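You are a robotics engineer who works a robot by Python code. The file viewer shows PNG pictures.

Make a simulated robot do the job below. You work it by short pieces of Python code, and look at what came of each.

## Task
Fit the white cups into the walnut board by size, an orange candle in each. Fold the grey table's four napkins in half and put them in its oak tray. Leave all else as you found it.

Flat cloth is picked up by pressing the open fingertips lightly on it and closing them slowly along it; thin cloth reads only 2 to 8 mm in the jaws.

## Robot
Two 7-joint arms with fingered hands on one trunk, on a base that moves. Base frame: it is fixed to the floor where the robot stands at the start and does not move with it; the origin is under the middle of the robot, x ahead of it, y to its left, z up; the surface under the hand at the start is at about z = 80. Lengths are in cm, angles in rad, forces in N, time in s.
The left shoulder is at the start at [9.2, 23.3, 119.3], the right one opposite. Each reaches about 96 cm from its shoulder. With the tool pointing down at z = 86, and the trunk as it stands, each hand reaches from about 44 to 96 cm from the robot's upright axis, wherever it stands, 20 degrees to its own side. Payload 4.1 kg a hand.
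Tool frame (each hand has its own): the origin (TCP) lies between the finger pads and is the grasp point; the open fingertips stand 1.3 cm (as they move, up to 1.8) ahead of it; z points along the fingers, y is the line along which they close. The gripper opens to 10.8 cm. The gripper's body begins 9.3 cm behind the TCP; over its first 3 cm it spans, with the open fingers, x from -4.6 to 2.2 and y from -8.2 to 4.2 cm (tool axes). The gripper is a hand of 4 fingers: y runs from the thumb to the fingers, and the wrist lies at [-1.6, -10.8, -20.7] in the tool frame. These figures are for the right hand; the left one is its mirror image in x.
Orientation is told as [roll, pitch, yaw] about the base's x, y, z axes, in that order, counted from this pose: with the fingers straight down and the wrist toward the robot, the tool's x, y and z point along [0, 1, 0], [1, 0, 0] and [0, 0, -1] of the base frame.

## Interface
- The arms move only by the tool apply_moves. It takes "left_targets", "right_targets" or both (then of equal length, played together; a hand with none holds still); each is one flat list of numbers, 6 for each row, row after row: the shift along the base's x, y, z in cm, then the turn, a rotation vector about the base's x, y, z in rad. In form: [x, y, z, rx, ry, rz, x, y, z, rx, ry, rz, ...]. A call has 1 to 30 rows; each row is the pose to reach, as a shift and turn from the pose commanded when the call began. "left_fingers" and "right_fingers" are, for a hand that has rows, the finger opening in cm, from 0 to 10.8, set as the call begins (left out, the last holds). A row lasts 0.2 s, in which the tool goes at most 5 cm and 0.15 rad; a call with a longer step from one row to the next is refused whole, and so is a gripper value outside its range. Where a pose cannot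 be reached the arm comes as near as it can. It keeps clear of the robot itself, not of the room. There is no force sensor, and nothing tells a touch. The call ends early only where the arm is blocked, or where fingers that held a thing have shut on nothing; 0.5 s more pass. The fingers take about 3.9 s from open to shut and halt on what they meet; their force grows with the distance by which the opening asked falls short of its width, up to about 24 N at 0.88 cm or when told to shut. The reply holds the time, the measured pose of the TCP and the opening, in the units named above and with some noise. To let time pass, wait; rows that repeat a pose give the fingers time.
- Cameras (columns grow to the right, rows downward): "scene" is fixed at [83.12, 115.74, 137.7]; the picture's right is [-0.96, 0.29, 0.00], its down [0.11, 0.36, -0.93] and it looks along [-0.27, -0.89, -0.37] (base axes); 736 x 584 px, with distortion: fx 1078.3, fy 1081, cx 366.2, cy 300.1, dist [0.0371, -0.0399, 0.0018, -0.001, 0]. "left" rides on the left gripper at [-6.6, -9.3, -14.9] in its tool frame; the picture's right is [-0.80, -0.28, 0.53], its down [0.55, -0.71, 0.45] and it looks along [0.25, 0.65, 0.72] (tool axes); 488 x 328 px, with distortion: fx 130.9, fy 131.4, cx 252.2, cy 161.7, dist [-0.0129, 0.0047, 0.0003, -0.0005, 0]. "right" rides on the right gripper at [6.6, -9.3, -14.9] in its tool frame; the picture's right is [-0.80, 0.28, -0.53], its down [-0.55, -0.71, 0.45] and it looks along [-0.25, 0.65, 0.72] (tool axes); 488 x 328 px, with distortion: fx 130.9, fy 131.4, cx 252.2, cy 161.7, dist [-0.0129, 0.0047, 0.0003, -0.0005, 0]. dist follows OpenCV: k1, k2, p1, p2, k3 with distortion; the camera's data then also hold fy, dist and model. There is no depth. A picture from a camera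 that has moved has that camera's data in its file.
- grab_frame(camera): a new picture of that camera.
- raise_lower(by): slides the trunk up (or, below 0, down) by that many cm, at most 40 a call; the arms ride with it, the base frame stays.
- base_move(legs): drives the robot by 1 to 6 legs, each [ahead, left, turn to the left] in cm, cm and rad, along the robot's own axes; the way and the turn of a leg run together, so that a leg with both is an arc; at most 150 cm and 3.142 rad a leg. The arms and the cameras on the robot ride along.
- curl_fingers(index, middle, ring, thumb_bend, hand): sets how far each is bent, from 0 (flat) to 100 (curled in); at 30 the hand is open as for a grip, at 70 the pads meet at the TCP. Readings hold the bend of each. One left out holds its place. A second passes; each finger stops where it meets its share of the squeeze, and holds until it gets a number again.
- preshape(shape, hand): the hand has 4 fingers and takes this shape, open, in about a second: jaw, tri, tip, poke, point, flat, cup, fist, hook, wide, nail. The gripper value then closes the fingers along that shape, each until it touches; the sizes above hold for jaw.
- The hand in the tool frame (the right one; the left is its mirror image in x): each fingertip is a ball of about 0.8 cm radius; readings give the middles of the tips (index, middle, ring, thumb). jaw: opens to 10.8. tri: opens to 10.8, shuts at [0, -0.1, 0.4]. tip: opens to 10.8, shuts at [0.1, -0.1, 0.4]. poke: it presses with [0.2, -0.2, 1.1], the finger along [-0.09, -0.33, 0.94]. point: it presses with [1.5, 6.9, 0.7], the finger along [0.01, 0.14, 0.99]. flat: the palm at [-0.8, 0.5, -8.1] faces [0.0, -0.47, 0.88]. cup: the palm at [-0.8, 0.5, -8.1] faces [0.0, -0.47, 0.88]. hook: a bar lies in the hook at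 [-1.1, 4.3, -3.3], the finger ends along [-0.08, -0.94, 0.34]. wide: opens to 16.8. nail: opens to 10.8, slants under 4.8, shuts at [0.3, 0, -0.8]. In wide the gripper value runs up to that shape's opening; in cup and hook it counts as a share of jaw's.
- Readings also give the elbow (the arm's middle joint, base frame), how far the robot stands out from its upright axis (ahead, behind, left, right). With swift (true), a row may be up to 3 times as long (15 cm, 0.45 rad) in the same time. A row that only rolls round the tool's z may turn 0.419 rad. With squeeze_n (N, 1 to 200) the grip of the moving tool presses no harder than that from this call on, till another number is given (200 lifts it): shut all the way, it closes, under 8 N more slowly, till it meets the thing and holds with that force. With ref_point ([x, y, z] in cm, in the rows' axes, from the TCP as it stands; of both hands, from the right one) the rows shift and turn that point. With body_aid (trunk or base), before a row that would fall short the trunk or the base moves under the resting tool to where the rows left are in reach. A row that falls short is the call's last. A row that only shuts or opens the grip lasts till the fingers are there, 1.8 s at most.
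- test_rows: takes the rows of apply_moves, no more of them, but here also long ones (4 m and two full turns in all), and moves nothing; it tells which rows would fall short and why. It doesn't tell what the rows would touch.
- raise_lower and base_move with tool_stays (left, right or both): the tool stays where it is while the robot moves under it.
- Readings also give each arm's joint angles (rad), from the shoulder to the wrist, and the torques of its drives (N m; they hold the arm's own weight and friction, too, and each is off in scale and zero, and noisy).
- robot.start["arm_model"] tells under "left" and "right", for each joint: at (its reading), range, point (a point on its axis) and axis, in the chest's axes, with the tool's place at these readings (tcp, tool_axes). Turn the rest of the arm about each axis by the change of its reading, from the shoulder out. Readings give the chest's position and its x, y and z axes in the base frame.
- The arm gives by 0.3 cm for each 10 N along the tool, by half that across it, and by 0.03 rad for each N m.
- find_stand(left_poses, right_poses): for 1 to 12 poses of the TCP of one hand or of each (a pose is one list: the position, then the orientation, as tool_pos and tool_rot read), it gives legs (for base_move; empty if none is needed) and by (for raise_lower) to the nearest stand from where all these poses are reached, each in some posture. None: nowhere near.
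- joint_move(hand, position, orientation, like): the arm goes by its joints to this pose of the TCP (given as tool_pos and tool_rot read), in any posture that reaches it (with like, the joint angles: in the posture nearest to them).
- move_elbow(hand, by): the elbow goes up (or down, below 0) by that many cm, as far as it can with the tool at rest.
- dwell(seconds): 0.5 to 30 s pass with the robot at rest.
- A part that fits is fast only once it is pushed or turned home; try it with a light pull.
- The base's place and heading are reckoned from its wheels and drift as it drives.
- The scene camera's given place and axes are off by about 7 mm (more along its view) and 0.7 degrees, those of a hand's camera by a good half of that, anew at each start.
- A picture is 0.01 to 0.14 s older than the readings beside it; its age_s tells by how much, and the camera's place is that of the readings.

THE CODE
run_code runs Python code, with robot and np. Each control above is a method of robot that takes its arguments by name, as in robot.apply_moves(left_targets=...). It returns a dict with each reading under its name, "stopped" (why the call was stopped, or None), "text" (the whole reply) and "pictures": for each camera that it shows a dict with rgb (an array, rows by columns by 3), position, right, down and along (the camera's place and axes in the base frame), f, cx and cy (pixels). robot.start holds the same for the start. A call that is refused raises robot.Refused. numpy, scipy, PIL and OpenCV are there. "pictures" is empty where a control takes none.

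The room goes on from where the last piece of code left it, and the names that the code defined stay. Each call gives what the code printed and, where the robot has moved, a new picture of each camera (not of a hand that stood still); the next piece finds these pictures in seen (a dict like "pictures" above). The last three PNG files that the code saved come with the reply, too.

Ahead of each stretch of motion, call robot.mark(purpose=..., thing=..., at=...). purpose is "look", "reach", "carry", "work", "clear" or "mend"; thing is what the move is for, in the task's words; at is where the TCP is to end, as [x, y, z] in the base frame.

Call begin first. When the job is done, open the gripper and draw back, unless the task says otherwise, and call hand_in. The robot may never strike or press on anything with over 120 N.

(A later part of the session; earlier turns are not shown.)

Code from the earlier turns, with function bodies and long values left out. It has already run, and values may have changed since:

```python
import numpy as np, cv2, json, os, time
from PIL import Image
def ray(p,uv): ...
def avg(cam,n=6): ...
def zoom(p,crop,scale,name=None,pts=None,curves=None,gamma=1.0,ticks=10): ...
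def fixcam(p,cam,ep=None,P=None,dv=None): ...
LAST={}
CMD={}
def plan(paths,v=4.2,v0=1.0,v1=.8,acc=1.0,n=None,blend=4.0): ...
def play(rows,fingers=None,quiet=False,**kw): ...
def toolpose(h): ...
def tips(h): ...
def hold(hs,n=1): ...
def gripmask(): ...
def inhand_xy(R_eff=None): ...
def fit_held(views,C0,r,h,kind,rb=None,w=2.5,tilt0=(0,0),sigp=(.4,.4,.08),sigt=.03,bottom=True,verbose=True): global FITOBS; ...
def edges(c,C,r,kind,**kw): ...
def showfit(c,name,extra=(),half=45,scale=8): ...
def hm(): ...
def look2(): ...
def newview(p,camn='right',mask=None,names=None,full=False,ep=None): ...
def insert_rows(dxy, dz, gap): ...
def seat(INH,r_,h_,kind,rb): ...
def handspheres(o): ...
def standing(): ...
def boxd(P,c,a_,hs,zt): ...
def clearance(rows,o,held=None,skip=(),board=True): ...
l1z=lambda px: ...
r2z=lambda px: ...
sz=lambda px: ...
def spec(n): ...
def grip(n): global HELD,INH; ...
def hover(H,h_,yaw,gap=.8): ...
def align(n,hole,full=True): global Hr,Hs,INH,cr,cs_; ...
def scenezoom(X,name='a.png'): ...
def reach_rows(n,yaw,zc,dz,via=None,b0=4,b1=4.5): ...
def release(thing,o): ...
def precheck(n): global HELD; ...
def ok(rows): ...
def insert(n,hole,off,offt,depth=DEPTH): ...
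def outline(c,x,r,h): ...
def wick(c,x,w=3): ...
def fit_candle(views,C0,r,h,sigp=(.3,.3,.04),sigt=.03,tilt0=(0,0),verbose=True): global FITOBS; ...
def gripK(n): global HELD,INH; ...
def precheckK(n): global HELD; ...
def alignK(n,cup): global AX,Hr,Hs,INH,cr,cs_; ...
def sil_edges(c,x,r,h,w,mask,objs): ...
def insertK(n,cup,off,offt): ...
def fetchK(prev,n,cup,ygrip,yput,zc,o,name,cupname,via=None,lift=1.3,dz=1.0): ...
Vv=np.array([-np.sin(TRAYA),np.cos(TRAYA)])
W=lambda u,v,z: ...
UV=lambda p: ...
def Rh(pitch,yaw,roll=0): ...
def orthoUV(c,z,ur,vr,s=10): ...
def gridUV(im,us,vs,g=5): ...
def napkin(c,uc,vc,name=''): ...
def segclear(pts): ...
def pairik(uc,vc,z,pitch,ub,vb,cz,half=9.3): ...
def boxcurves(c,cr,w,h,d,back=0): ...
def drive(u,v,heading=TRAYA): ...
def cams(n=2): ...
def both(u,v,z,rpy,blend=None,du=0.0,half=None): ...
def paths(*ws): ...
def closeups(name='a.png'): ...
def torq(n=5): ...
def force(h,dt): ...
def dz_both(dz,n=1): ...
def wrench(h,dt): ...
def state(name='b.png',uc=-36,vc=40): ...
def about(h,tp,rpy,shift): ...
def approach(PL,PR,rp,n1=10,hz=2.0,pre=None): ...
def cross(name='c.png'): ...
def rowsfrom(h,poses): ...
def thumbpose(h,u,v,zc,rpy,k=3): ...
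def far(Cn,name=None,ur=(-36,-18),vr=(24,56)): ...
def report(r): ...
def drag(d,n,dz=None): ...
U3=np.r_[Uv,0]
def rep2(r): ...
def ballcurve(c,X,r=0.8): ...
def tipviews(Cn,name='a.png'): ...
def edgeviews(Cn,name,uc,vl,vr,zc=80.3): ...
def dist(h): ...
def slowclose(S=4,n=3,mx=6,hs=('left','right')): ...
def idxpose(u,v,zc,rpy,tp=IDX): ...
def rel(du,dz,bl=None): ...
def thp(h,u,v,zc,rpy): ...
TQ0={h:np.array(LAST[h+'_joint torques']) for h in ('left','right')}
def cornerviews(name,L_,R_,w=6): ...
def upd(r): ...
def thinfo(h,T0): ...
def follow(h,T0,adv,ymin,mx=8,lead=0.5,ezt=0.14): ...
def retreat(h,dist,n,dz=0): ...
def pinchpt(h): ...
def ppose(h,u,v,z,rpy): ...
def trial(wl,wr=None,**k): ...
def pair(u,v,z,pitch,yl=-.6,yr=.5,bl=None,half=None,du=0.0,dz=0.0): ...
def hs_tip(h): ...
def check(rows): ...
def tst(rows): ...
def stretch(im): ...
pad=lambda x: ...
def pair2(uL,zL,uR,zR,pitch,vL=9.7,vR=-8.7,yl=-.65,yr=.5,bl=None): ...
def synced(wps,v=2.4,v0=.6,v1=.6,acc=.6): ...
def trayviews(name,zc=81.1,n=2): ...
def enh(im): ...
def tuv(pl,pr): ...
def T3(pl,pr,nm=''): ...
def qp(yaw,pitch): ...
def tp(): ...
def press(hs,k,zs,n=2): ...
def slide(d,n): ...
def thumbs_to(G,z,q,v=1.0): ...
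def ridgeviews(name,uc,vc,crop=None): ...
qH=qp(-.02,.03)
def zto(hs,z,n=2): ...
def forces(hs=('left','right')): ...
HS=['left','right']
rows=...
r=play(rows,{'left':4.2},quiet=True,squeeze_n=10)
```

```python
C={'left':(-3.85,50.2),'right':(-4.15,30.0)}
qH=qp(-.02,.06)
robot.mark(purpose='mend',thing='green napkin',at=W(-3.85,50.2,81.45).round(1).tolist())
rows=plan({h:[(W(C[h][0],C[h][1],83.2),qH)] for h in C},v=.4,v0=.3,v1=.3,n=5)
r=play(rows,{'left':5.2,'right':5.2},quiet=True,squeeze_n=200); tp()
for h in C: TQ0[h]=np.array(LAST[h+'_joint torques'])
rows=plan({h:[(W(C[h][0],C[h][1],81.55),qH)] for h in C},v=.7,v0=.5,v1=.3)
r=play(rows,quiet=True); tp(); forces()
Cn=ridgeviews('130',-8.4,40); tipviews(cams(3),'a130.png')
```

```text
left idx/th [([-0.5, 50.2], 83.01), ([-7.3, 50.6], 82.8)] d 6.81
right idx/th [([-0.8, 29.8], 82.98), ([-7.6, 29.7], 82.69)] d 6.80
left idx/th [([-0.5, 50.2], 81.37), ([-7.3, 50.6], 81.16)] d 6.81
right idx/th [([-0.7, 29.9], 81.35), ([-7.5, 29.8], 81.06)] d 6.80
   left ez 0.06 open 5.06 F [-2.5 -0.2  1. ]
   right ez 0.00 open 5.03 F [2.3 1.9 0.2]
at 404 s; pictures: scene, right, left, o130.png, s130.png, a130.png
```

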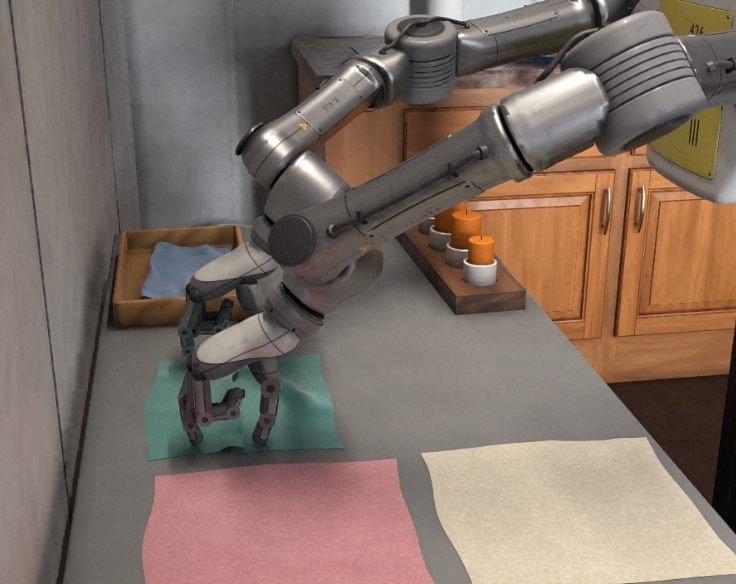

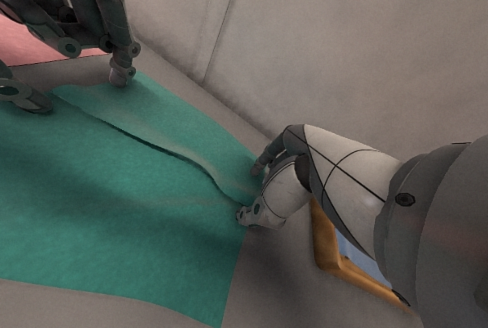

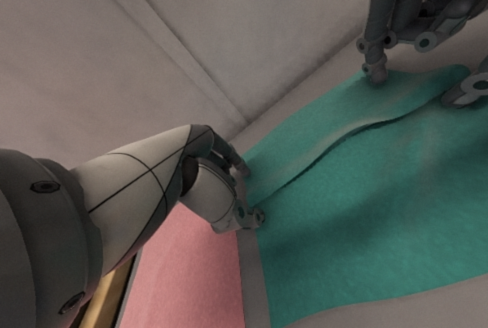

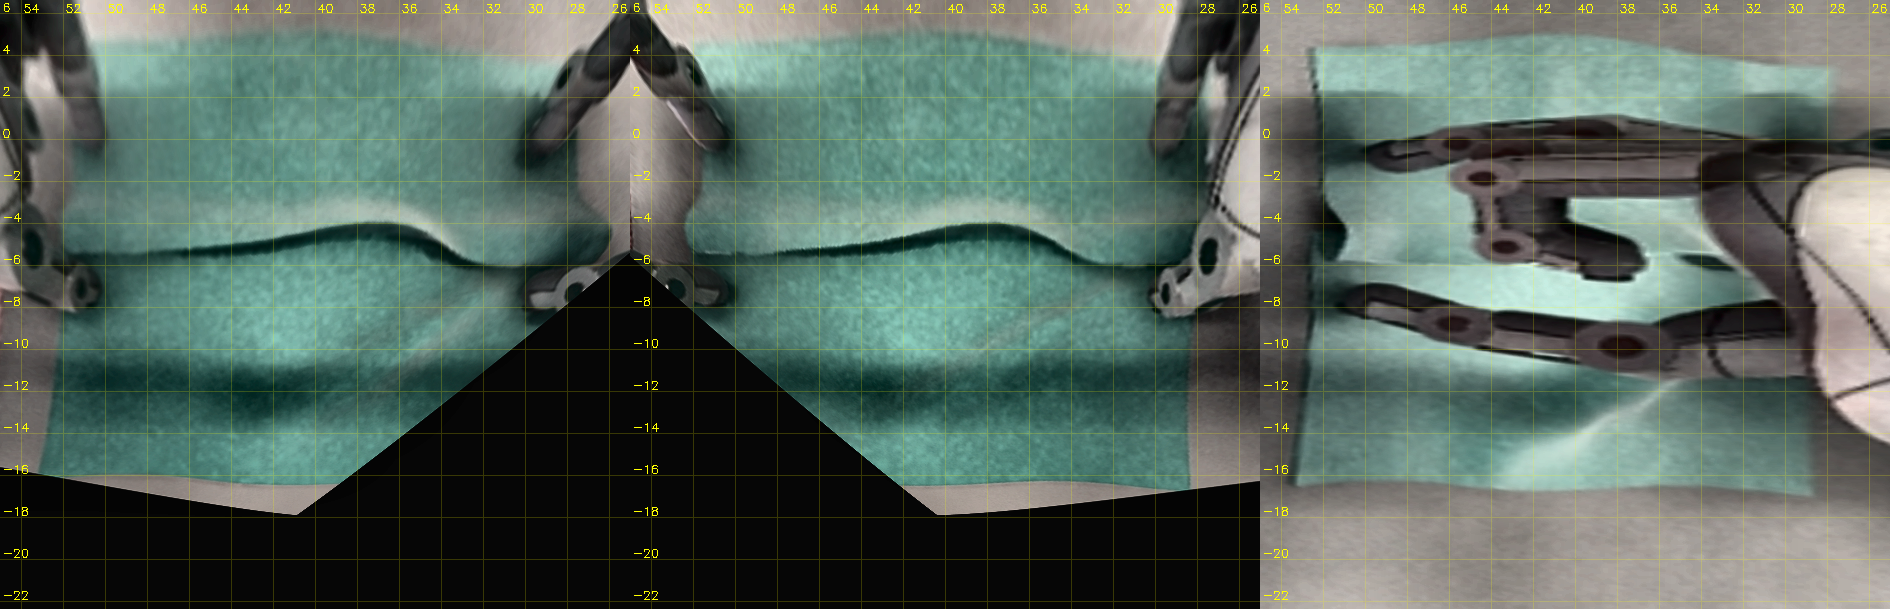

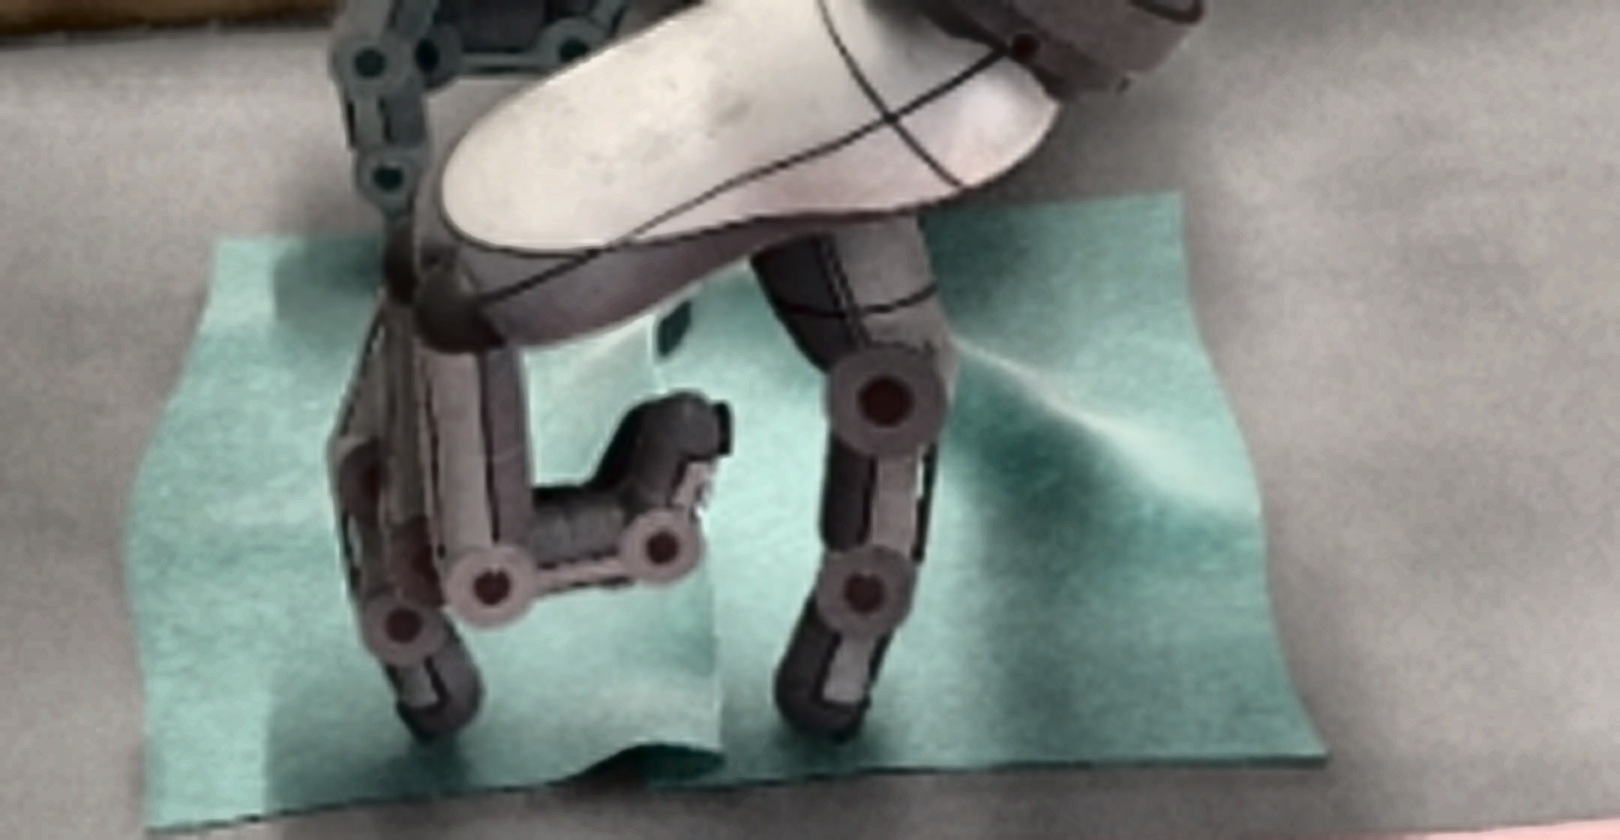

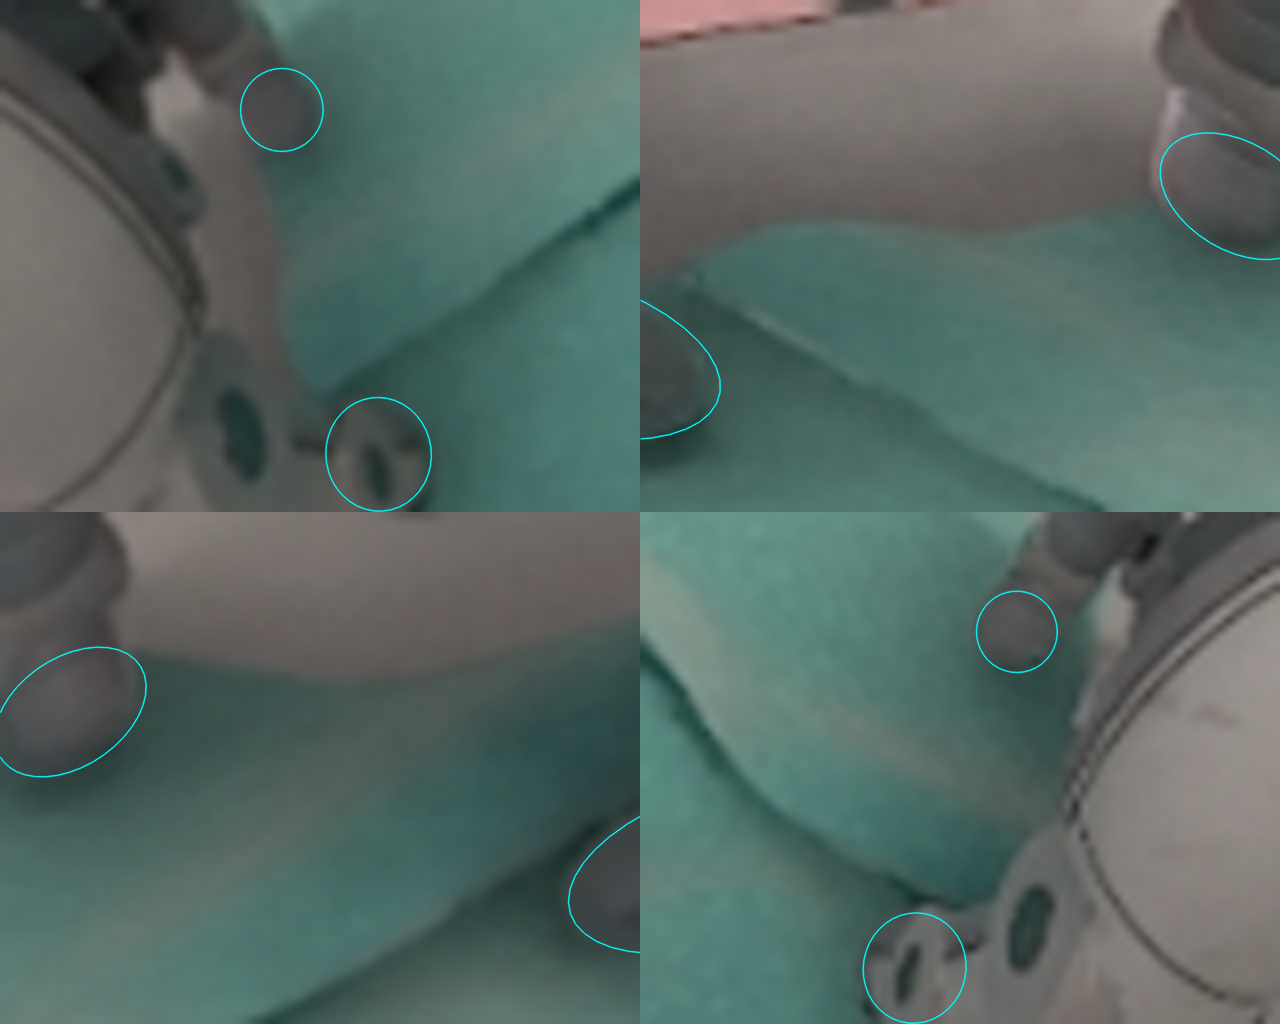

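```python
rows=zto(HS,{'left':81.40,'right':81.40},3)
for h in HS: rows[h][:,2]=rows[h][-1,2]
r=play(rows,{'left':1.8,'right':1.8},quiet=True,squeeze_n=6.5); tp(); forces()
Cn=ridgeviews('131',-8.4,40); tipviews(cams(3),'a131.png')
```

```text
left idx/th [([-2.6, 50.1], 81.37), ([-5.4, 50.3], 81.13)] d 2.82
right idx/th [([-2.5, 30.1], 81.23), ([-6.4, 30.0], 81.06)] d 3.96
   left ez 0.05 open 2.55 F [-1.4 -0.4  1.4]
   right ez 0.12 open 2.19 F [1.7 2.2 2.1]
at 406 s; pictures: scene, right, left, o131.png, s131.png, a131.png
```

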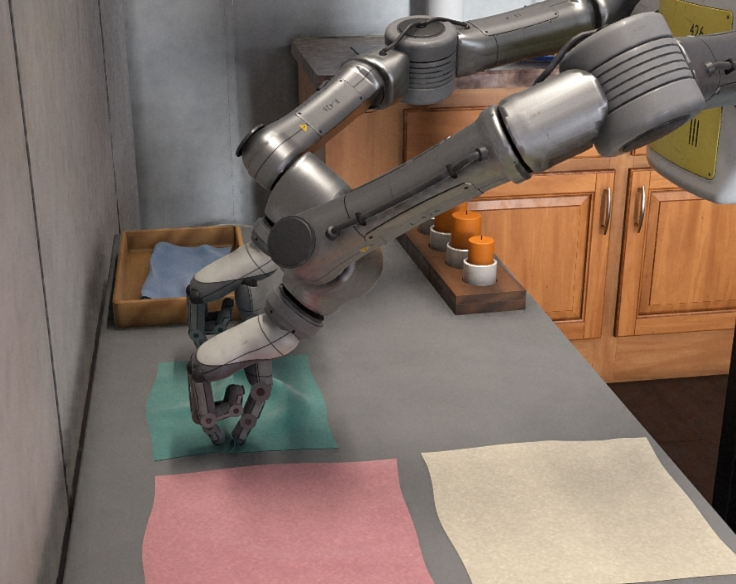

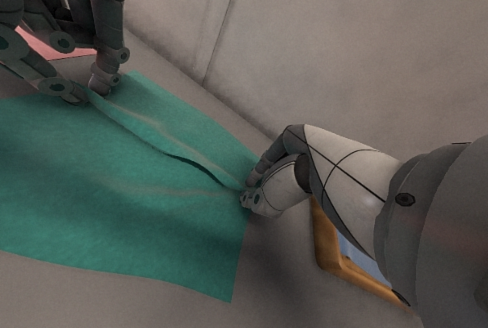

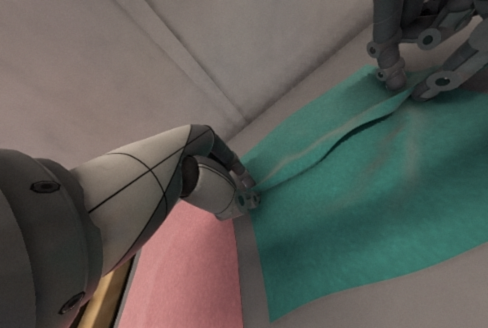

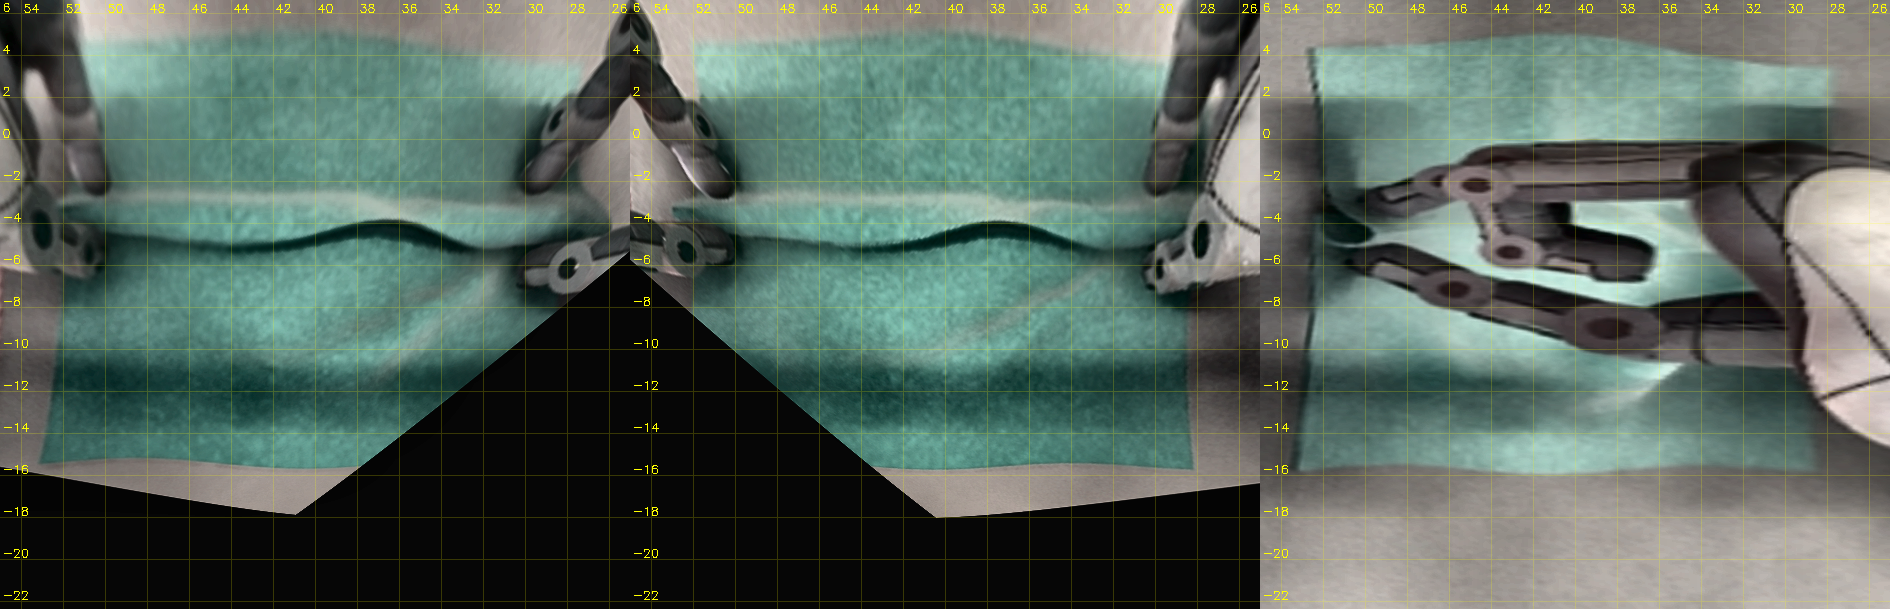

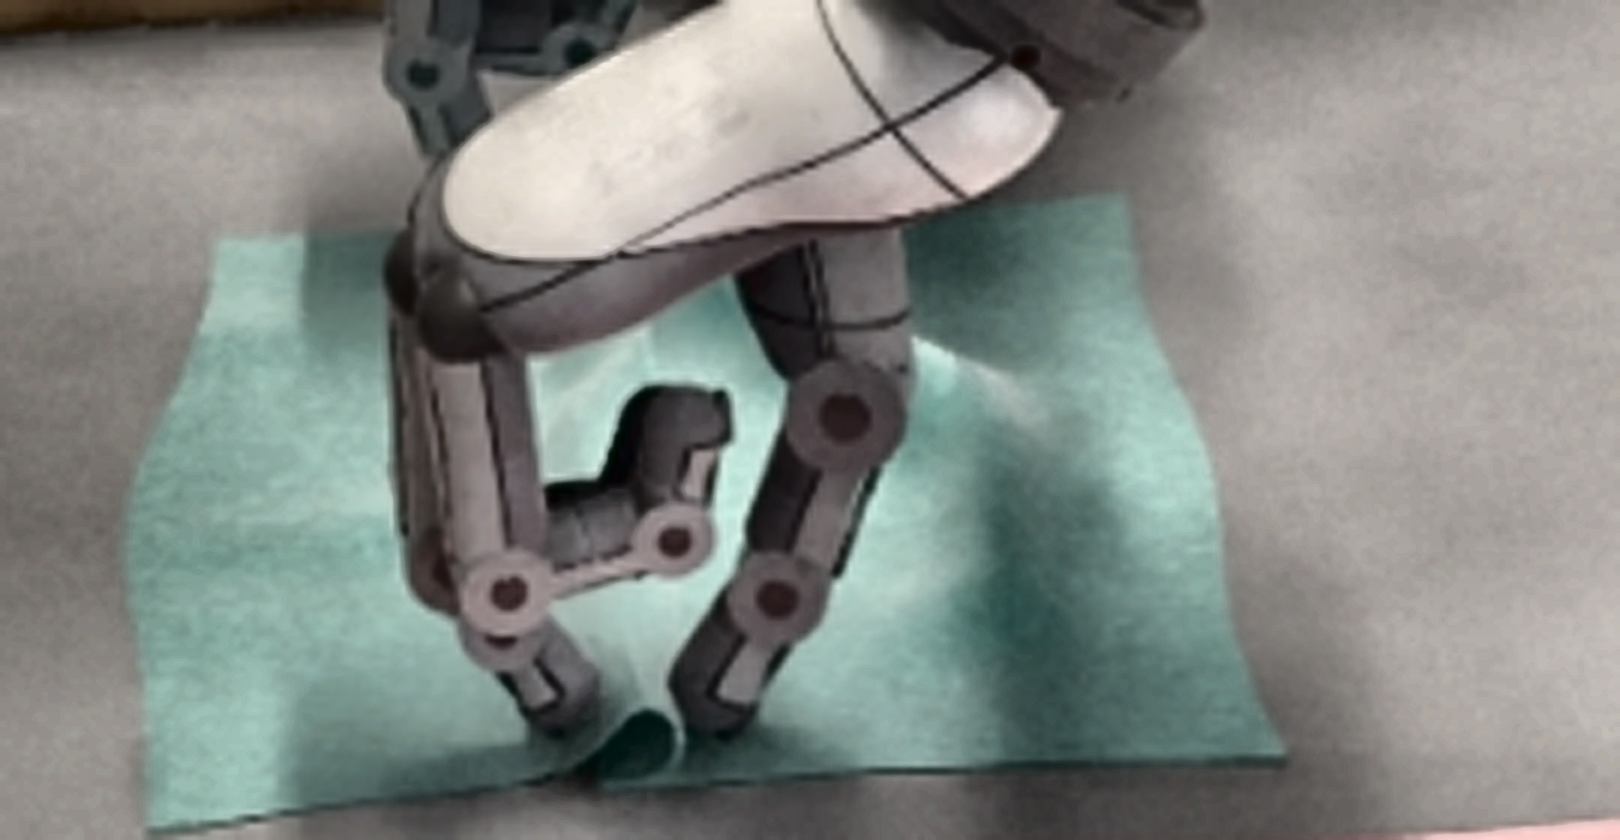

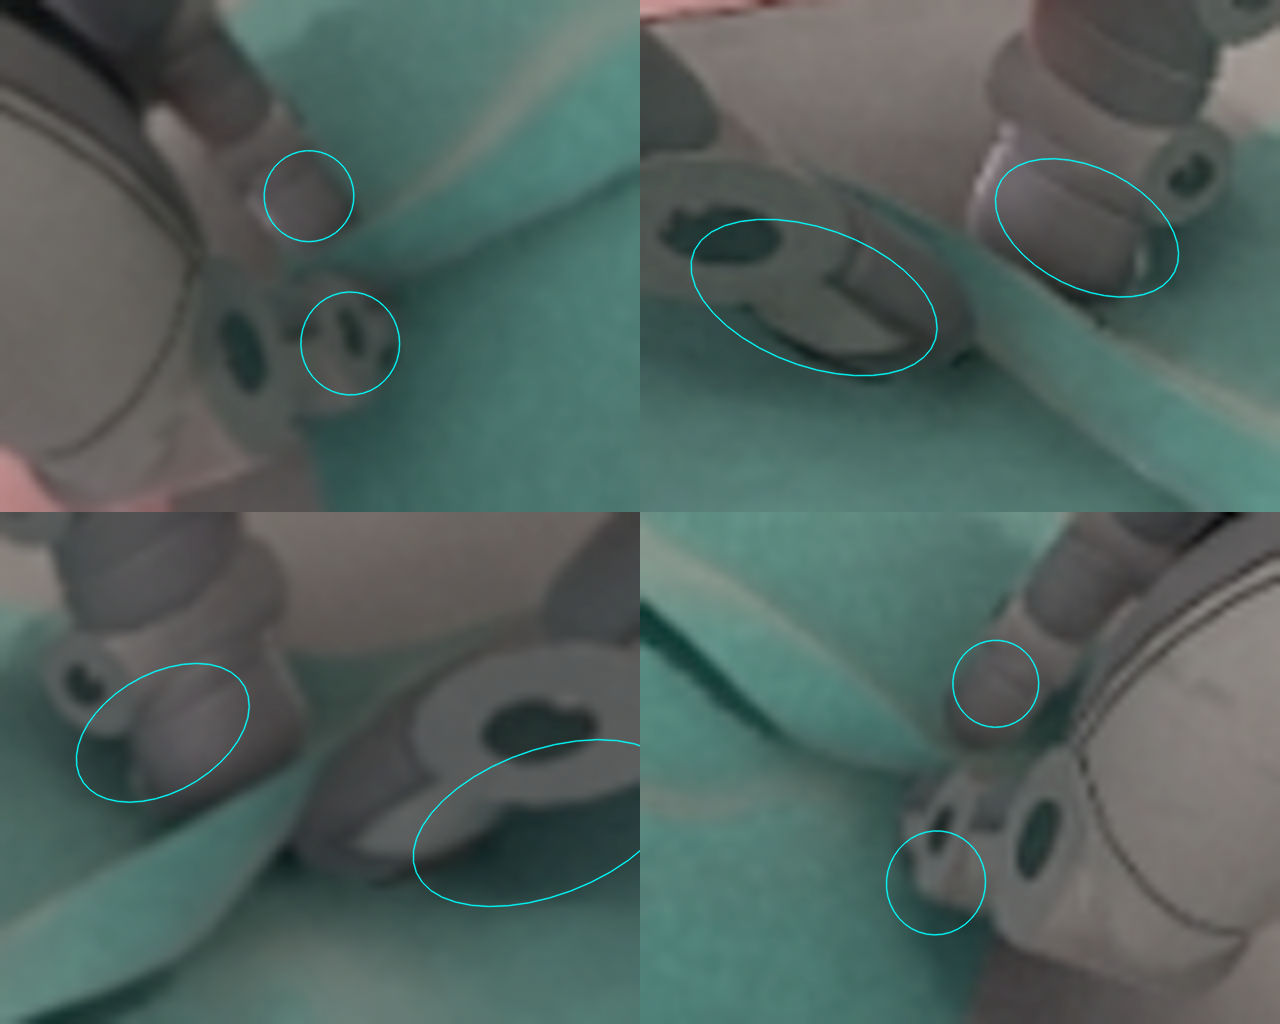

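```python
rows=zto(HS,{'left':81.33,'right':81.33},4)
r=play(rows,{'left':0,'right':0},quiet=True,squeeze_n=6.5); tp(); forces()
Cn=ridgeviews('132',-8.4,40); tipviews(cams(3),'a132.png')
```

```text
left idx/th [([-3.3, 50.0], 81.08), ([-5.0, 50.1], 81.1)] d 1.66
right idx/th [([-3.7, 30.1], 81.14), ([-5.2, 30.0], 80.98)] d 1.56
   left ez 0.24 open 0.0 F [-1.2 -1.5  5.2]
   right ez 0.19 open 0.0 F [-1.1 -0.2  4.3]
at 408 s; pictures: scene, right, left, o132.png, s132.png, a132.png
```

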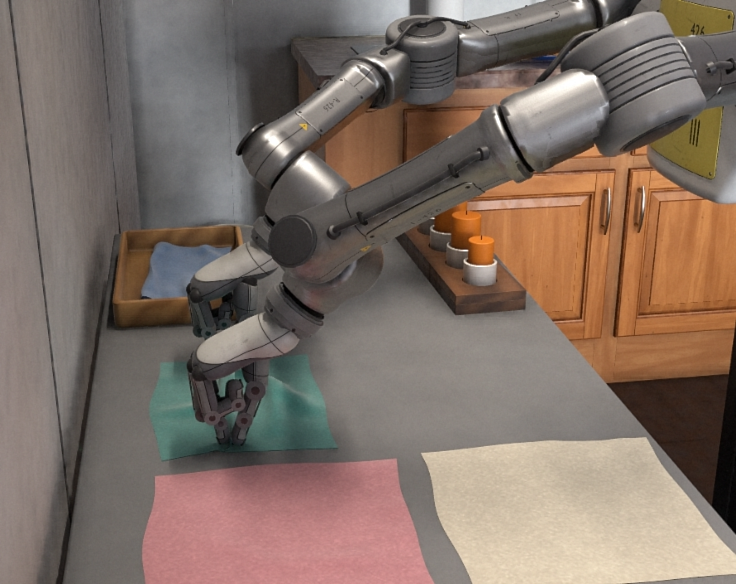

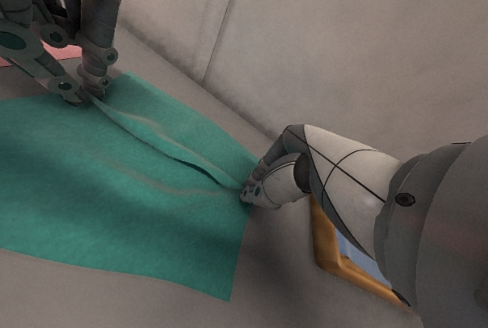

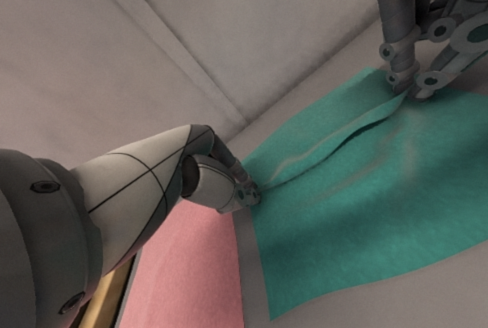

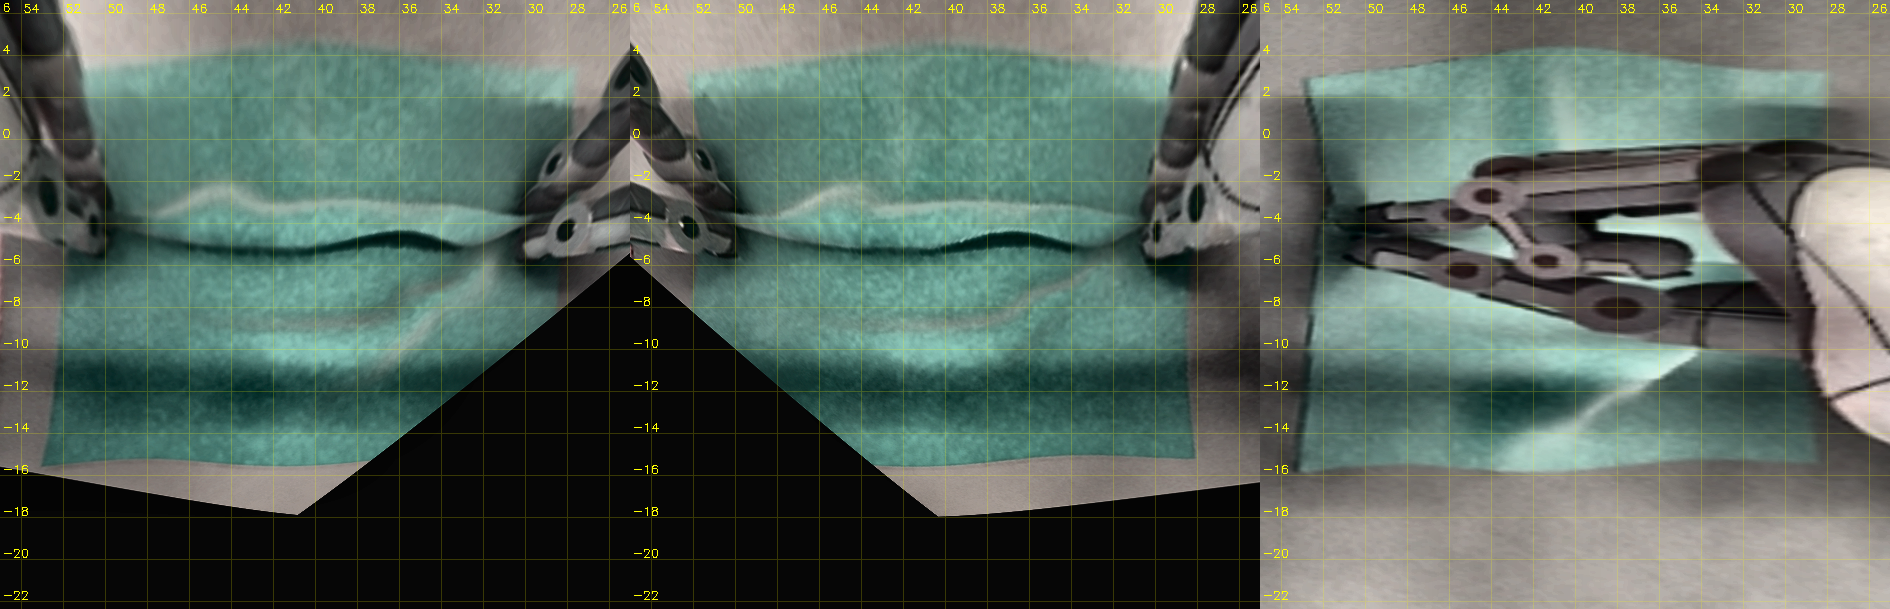

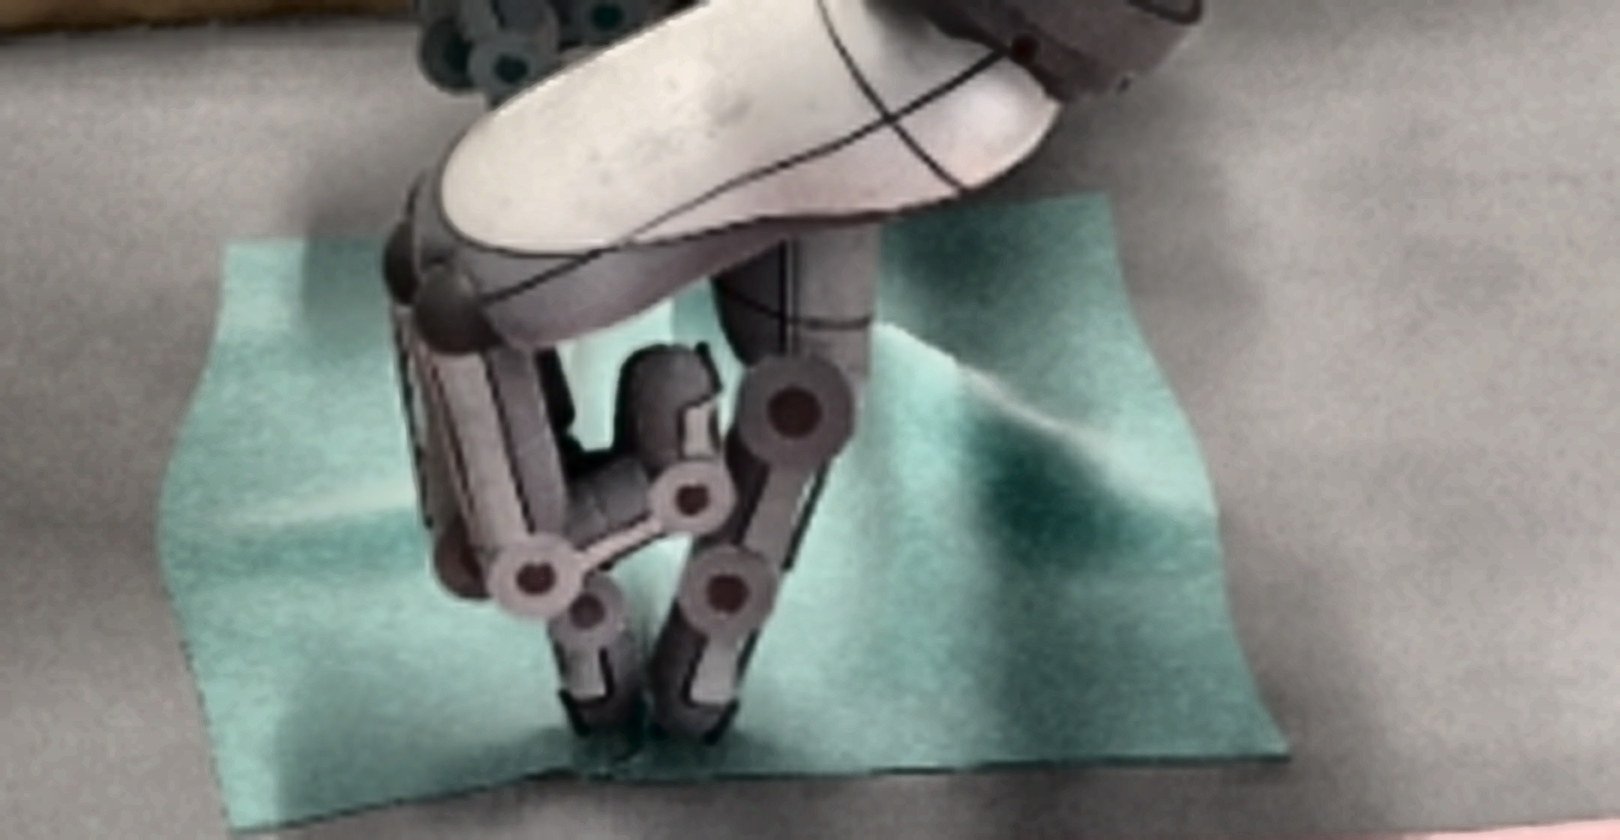

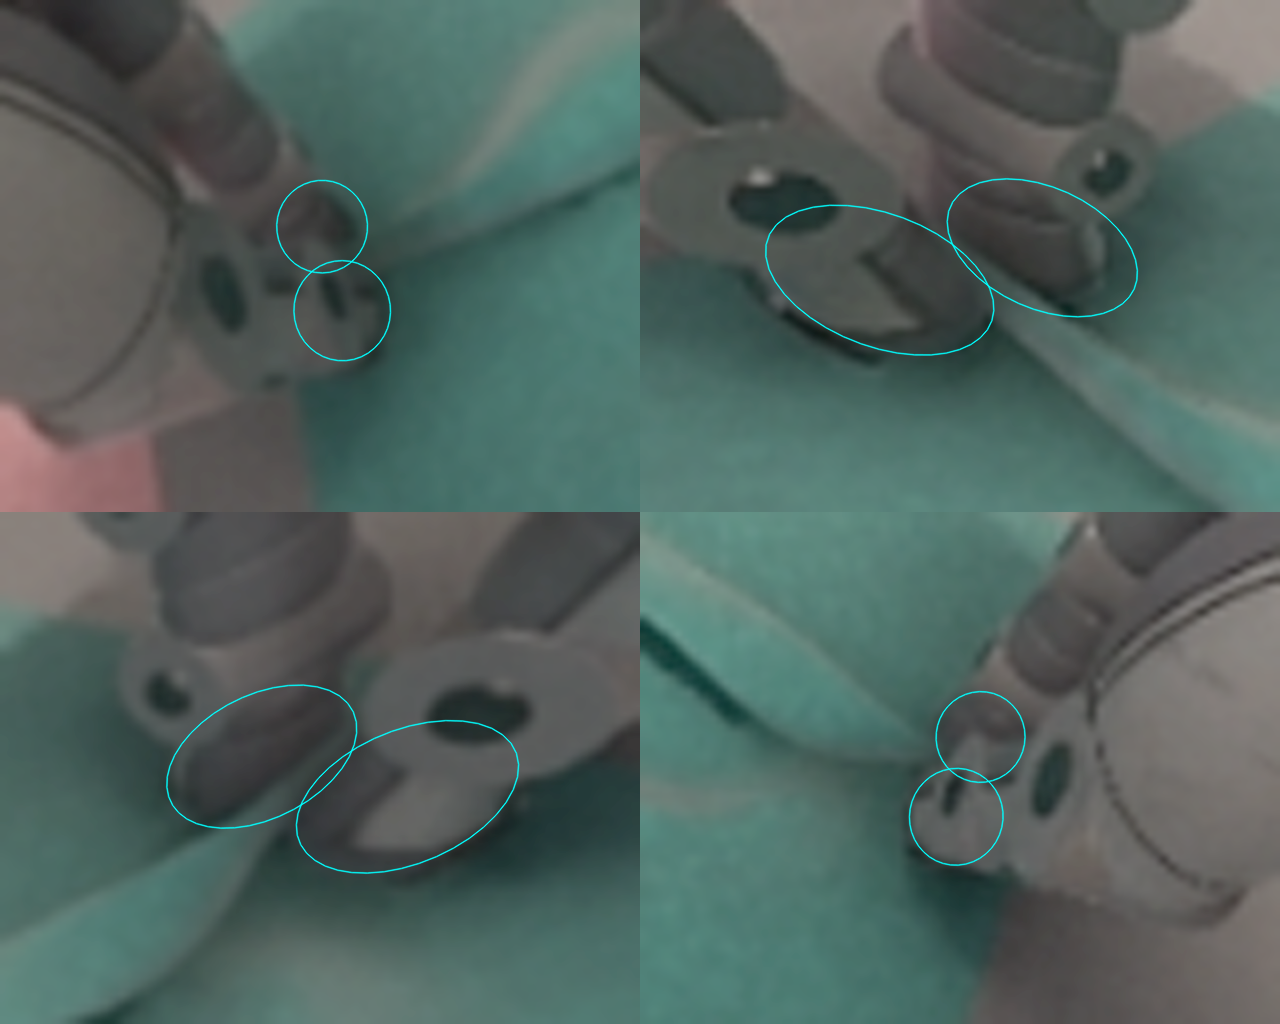

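```python
PP={h:pinchpt(h) for h in HS}
def pr(uL,zL,uR,zR,pitch,vL,vR,yl=-.02,yr=-.02,bl=None): return pair2(uL,zL,uR,zR,pitch,vL=vL,vR=vR,yl=yl,yr=yr,bl=bl)
w0=pr(-4.2,84,-4.45,84,.06,50.05,30.05,bl=1.5)
w=pr(-5.5,97.5,-5.5,97.5,.2,47.0,26.9,yl=-.08,yr=.02)
rows=synced([w0,w],v=2.2,v0=.35,v1=.6,acc=.45); check(rows); assert tst(rows)
robot.mark(purpose='carry',thing='green napkin',at=w['left'][0].round(1).tolist())
r=play(rows,quiet=True,squeeze_n=10); tp()
s=avg('scene',4); Image.fromarray(enh(zoom(s,(110,220,370,480),4,None,gamma=.8,ticks=20))).save('s133.png')
```

```text
{'left': 'umax 0.5 rim 28.4 cand 31.1', 'right': 'umax 0.2 rim 10.5 cand 19.6'} cams 7.0
11 every row is in reach
left idx/th [([-4.9, 46.8], 97.63), ([-6.3, 47.0], 97.47)] d 1.41
right idx/th [([-5.0, 27.6], 97.64), ([-6.1, 26.9], 97.42)] d 1.38
at 411 s; pictures: scene, right, left, s133.png
```

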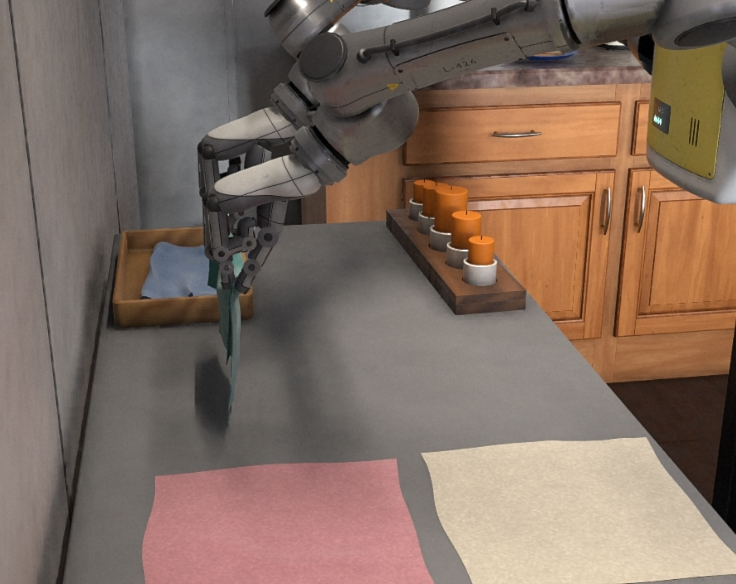

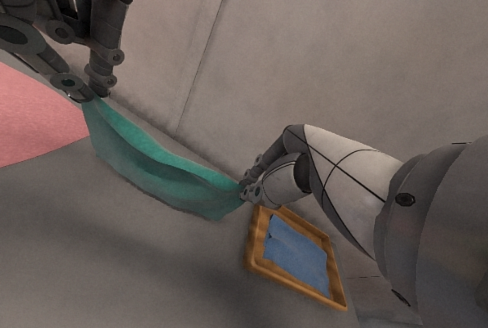

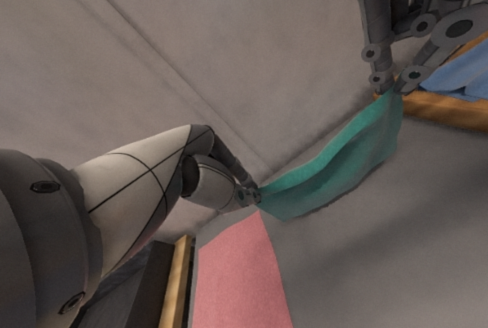

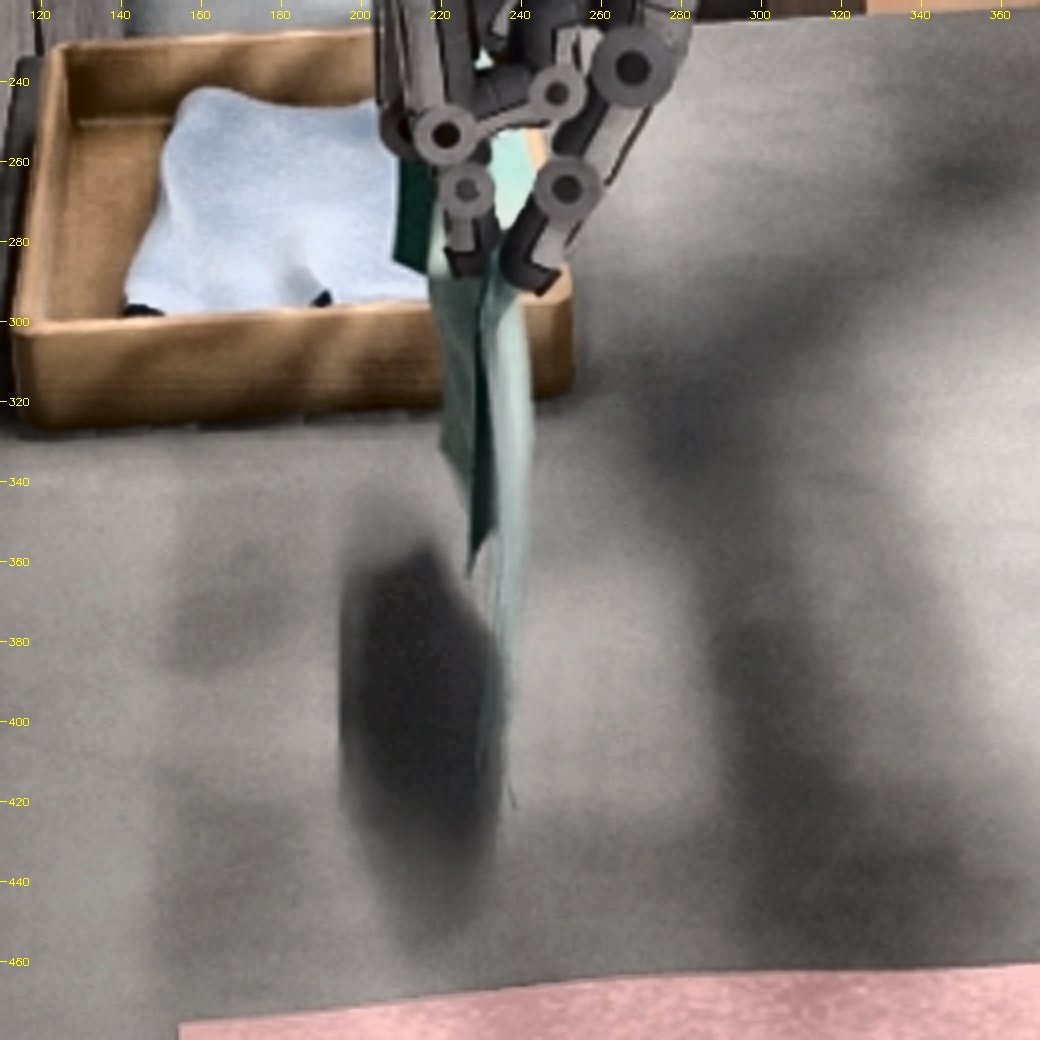

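```python
c=fixcam(avg('scene',6),'scene')
def onv(c,px,v):
    d=ray(c,np.array(px,float))[0]; o=c['position']; t=(v-UV(o[:2])[1])/(d[:2]@Vv); X=o+t*d; return np.r_[UV(X[:2]),X[2]].round(2)
print('short L',onv(c,(227,364),49.2)); print('long L',onv(c,(238,421.5),49.2)); print('pinch L',onv(c,(234,283),46.9)); print('short R',onv(c,(208,285),24.8))
Cn=cams(6)
a=enh(zoom(Cn['left'],(240,70,420,240),5,None,gamma=.7,ticks=20)); b=enh(zoom(Cn['right'],(70,70,260,240),5,None,gamma=.7,ticks=20))
Image.fromarray(np.concatenate([a,b],1)).save('z134.png')
```

```text
short L [-4.59 49.2  89.22]
long L [-5.47 49.2  82.25]
pinch L [-5.81 46.9  97.52]
short R [-3.36 24.8  89.11]
at 413 s; pictures: z134.png
```

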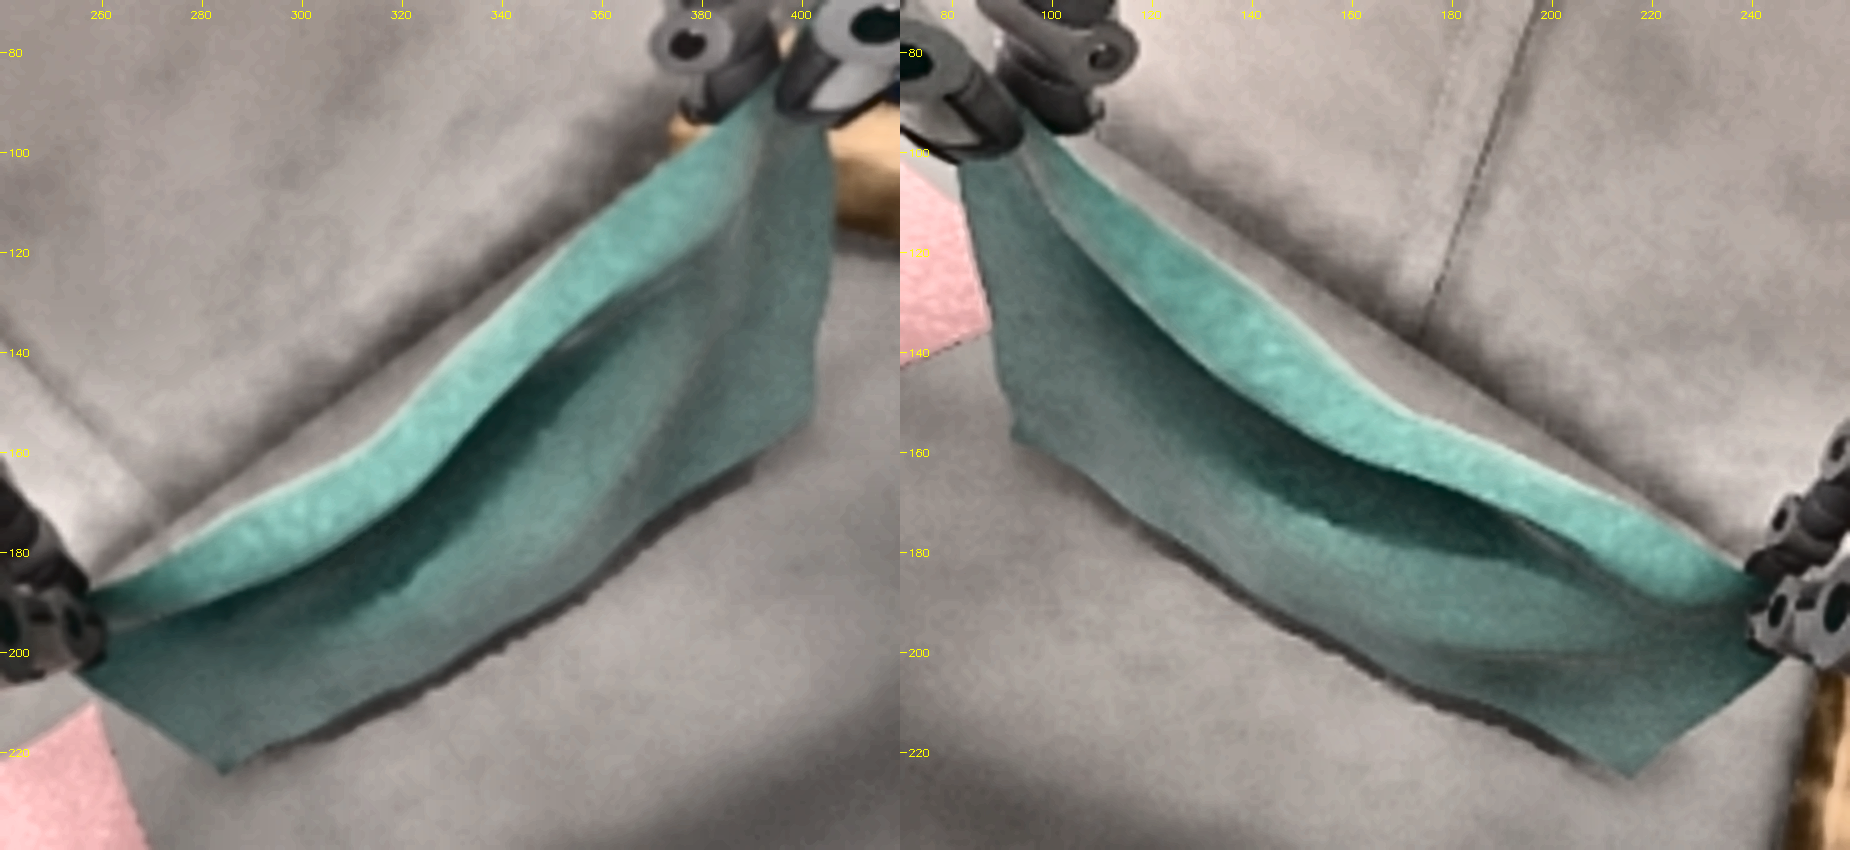

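```python
T3((402,154),(216,224.5),'long R'); T3((284,224),(92.5,157),'long L')
PP={h:pinchpt(h) for h in HS}
P0={h:np.r_[UV(tips(h)[[0,3]].mean(0)[:2]),tips(h)[[0,3]].mean(0)[2]] for h in HS}; print(P0)
SEP=20.0
def pv(u,z,pitch,vc=0.0,bl=None,du=0.0,dz=0.0,yl=-.1,yr=.03): return pair2(u+du,z+dz,u-du,z-dz,pitch,vL=vc+SEP/2,vR=vc-SEP/2,yl=yl,yr=yr,bl=bl)
wps=[pv(-3.5,101.3,.3,30,bl=4),pv(5.6,101.3,.45,1.5,bl=3),pv(6.6,97.8,.45,-.2)]
rows=synced(wps,v=3.2,v0=.5,v1=.4,acc=.5); check(rows); assert tst(rows)
robot.mark(purpose='carry',thing='green napkin',at=wps[-1]['left'][0].round(1).tolist())
r=play(rows,quiet=True); tp()
def layviews(name,zc=81.4):
    Cn=cams(3); Cn['scene']=fixcam(avg('scene',3),'scene')
    Image.fromarray(np.concatenate([gridUV(*orthoUV(Cn[k],zc,(-11,11),(-17,17),24),g=2) for k in HS],1)).save('o'+name+'.png')
    Image.fromarray(enh(zoom(Cn['scene'],(95,150,275,335),5,None,gamma=.8,ticks=20))).save('s'+name+'.png'); return Cn
Cn=layviews('135')
```

```text
long R [-4.84 24.78] 82.36 [array([-0.7, -0.5]), array([-0.3,  0.5])]
long L [-4.58 49.5 ] 82.94 [array([0.2, 0.3]), array([ 0.4, -0.3])]
{'left': array([-5.59137083, 46.90063035, 97.55232304]), 'right': array([-5.55202275, 27.23553804, 97.5267403 ])}
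{'left': 'umax 9.3 rim 13.0 cand 26.8', 'right': 'umax 9.2 rim 13.0 cand 24.4'} cams 8.1
18 every row is in reach
left idx/th [([7.3, 9.8], 98.19), ([5.9, 10.1], 97.64)] d 1.57
right idx/th [([7.1, -9.8], 98.06), ([6.0, -10.5], 97.55)] d 1.38
at 418 s; pictures: scene, right, left, o135.png, s135.png
```

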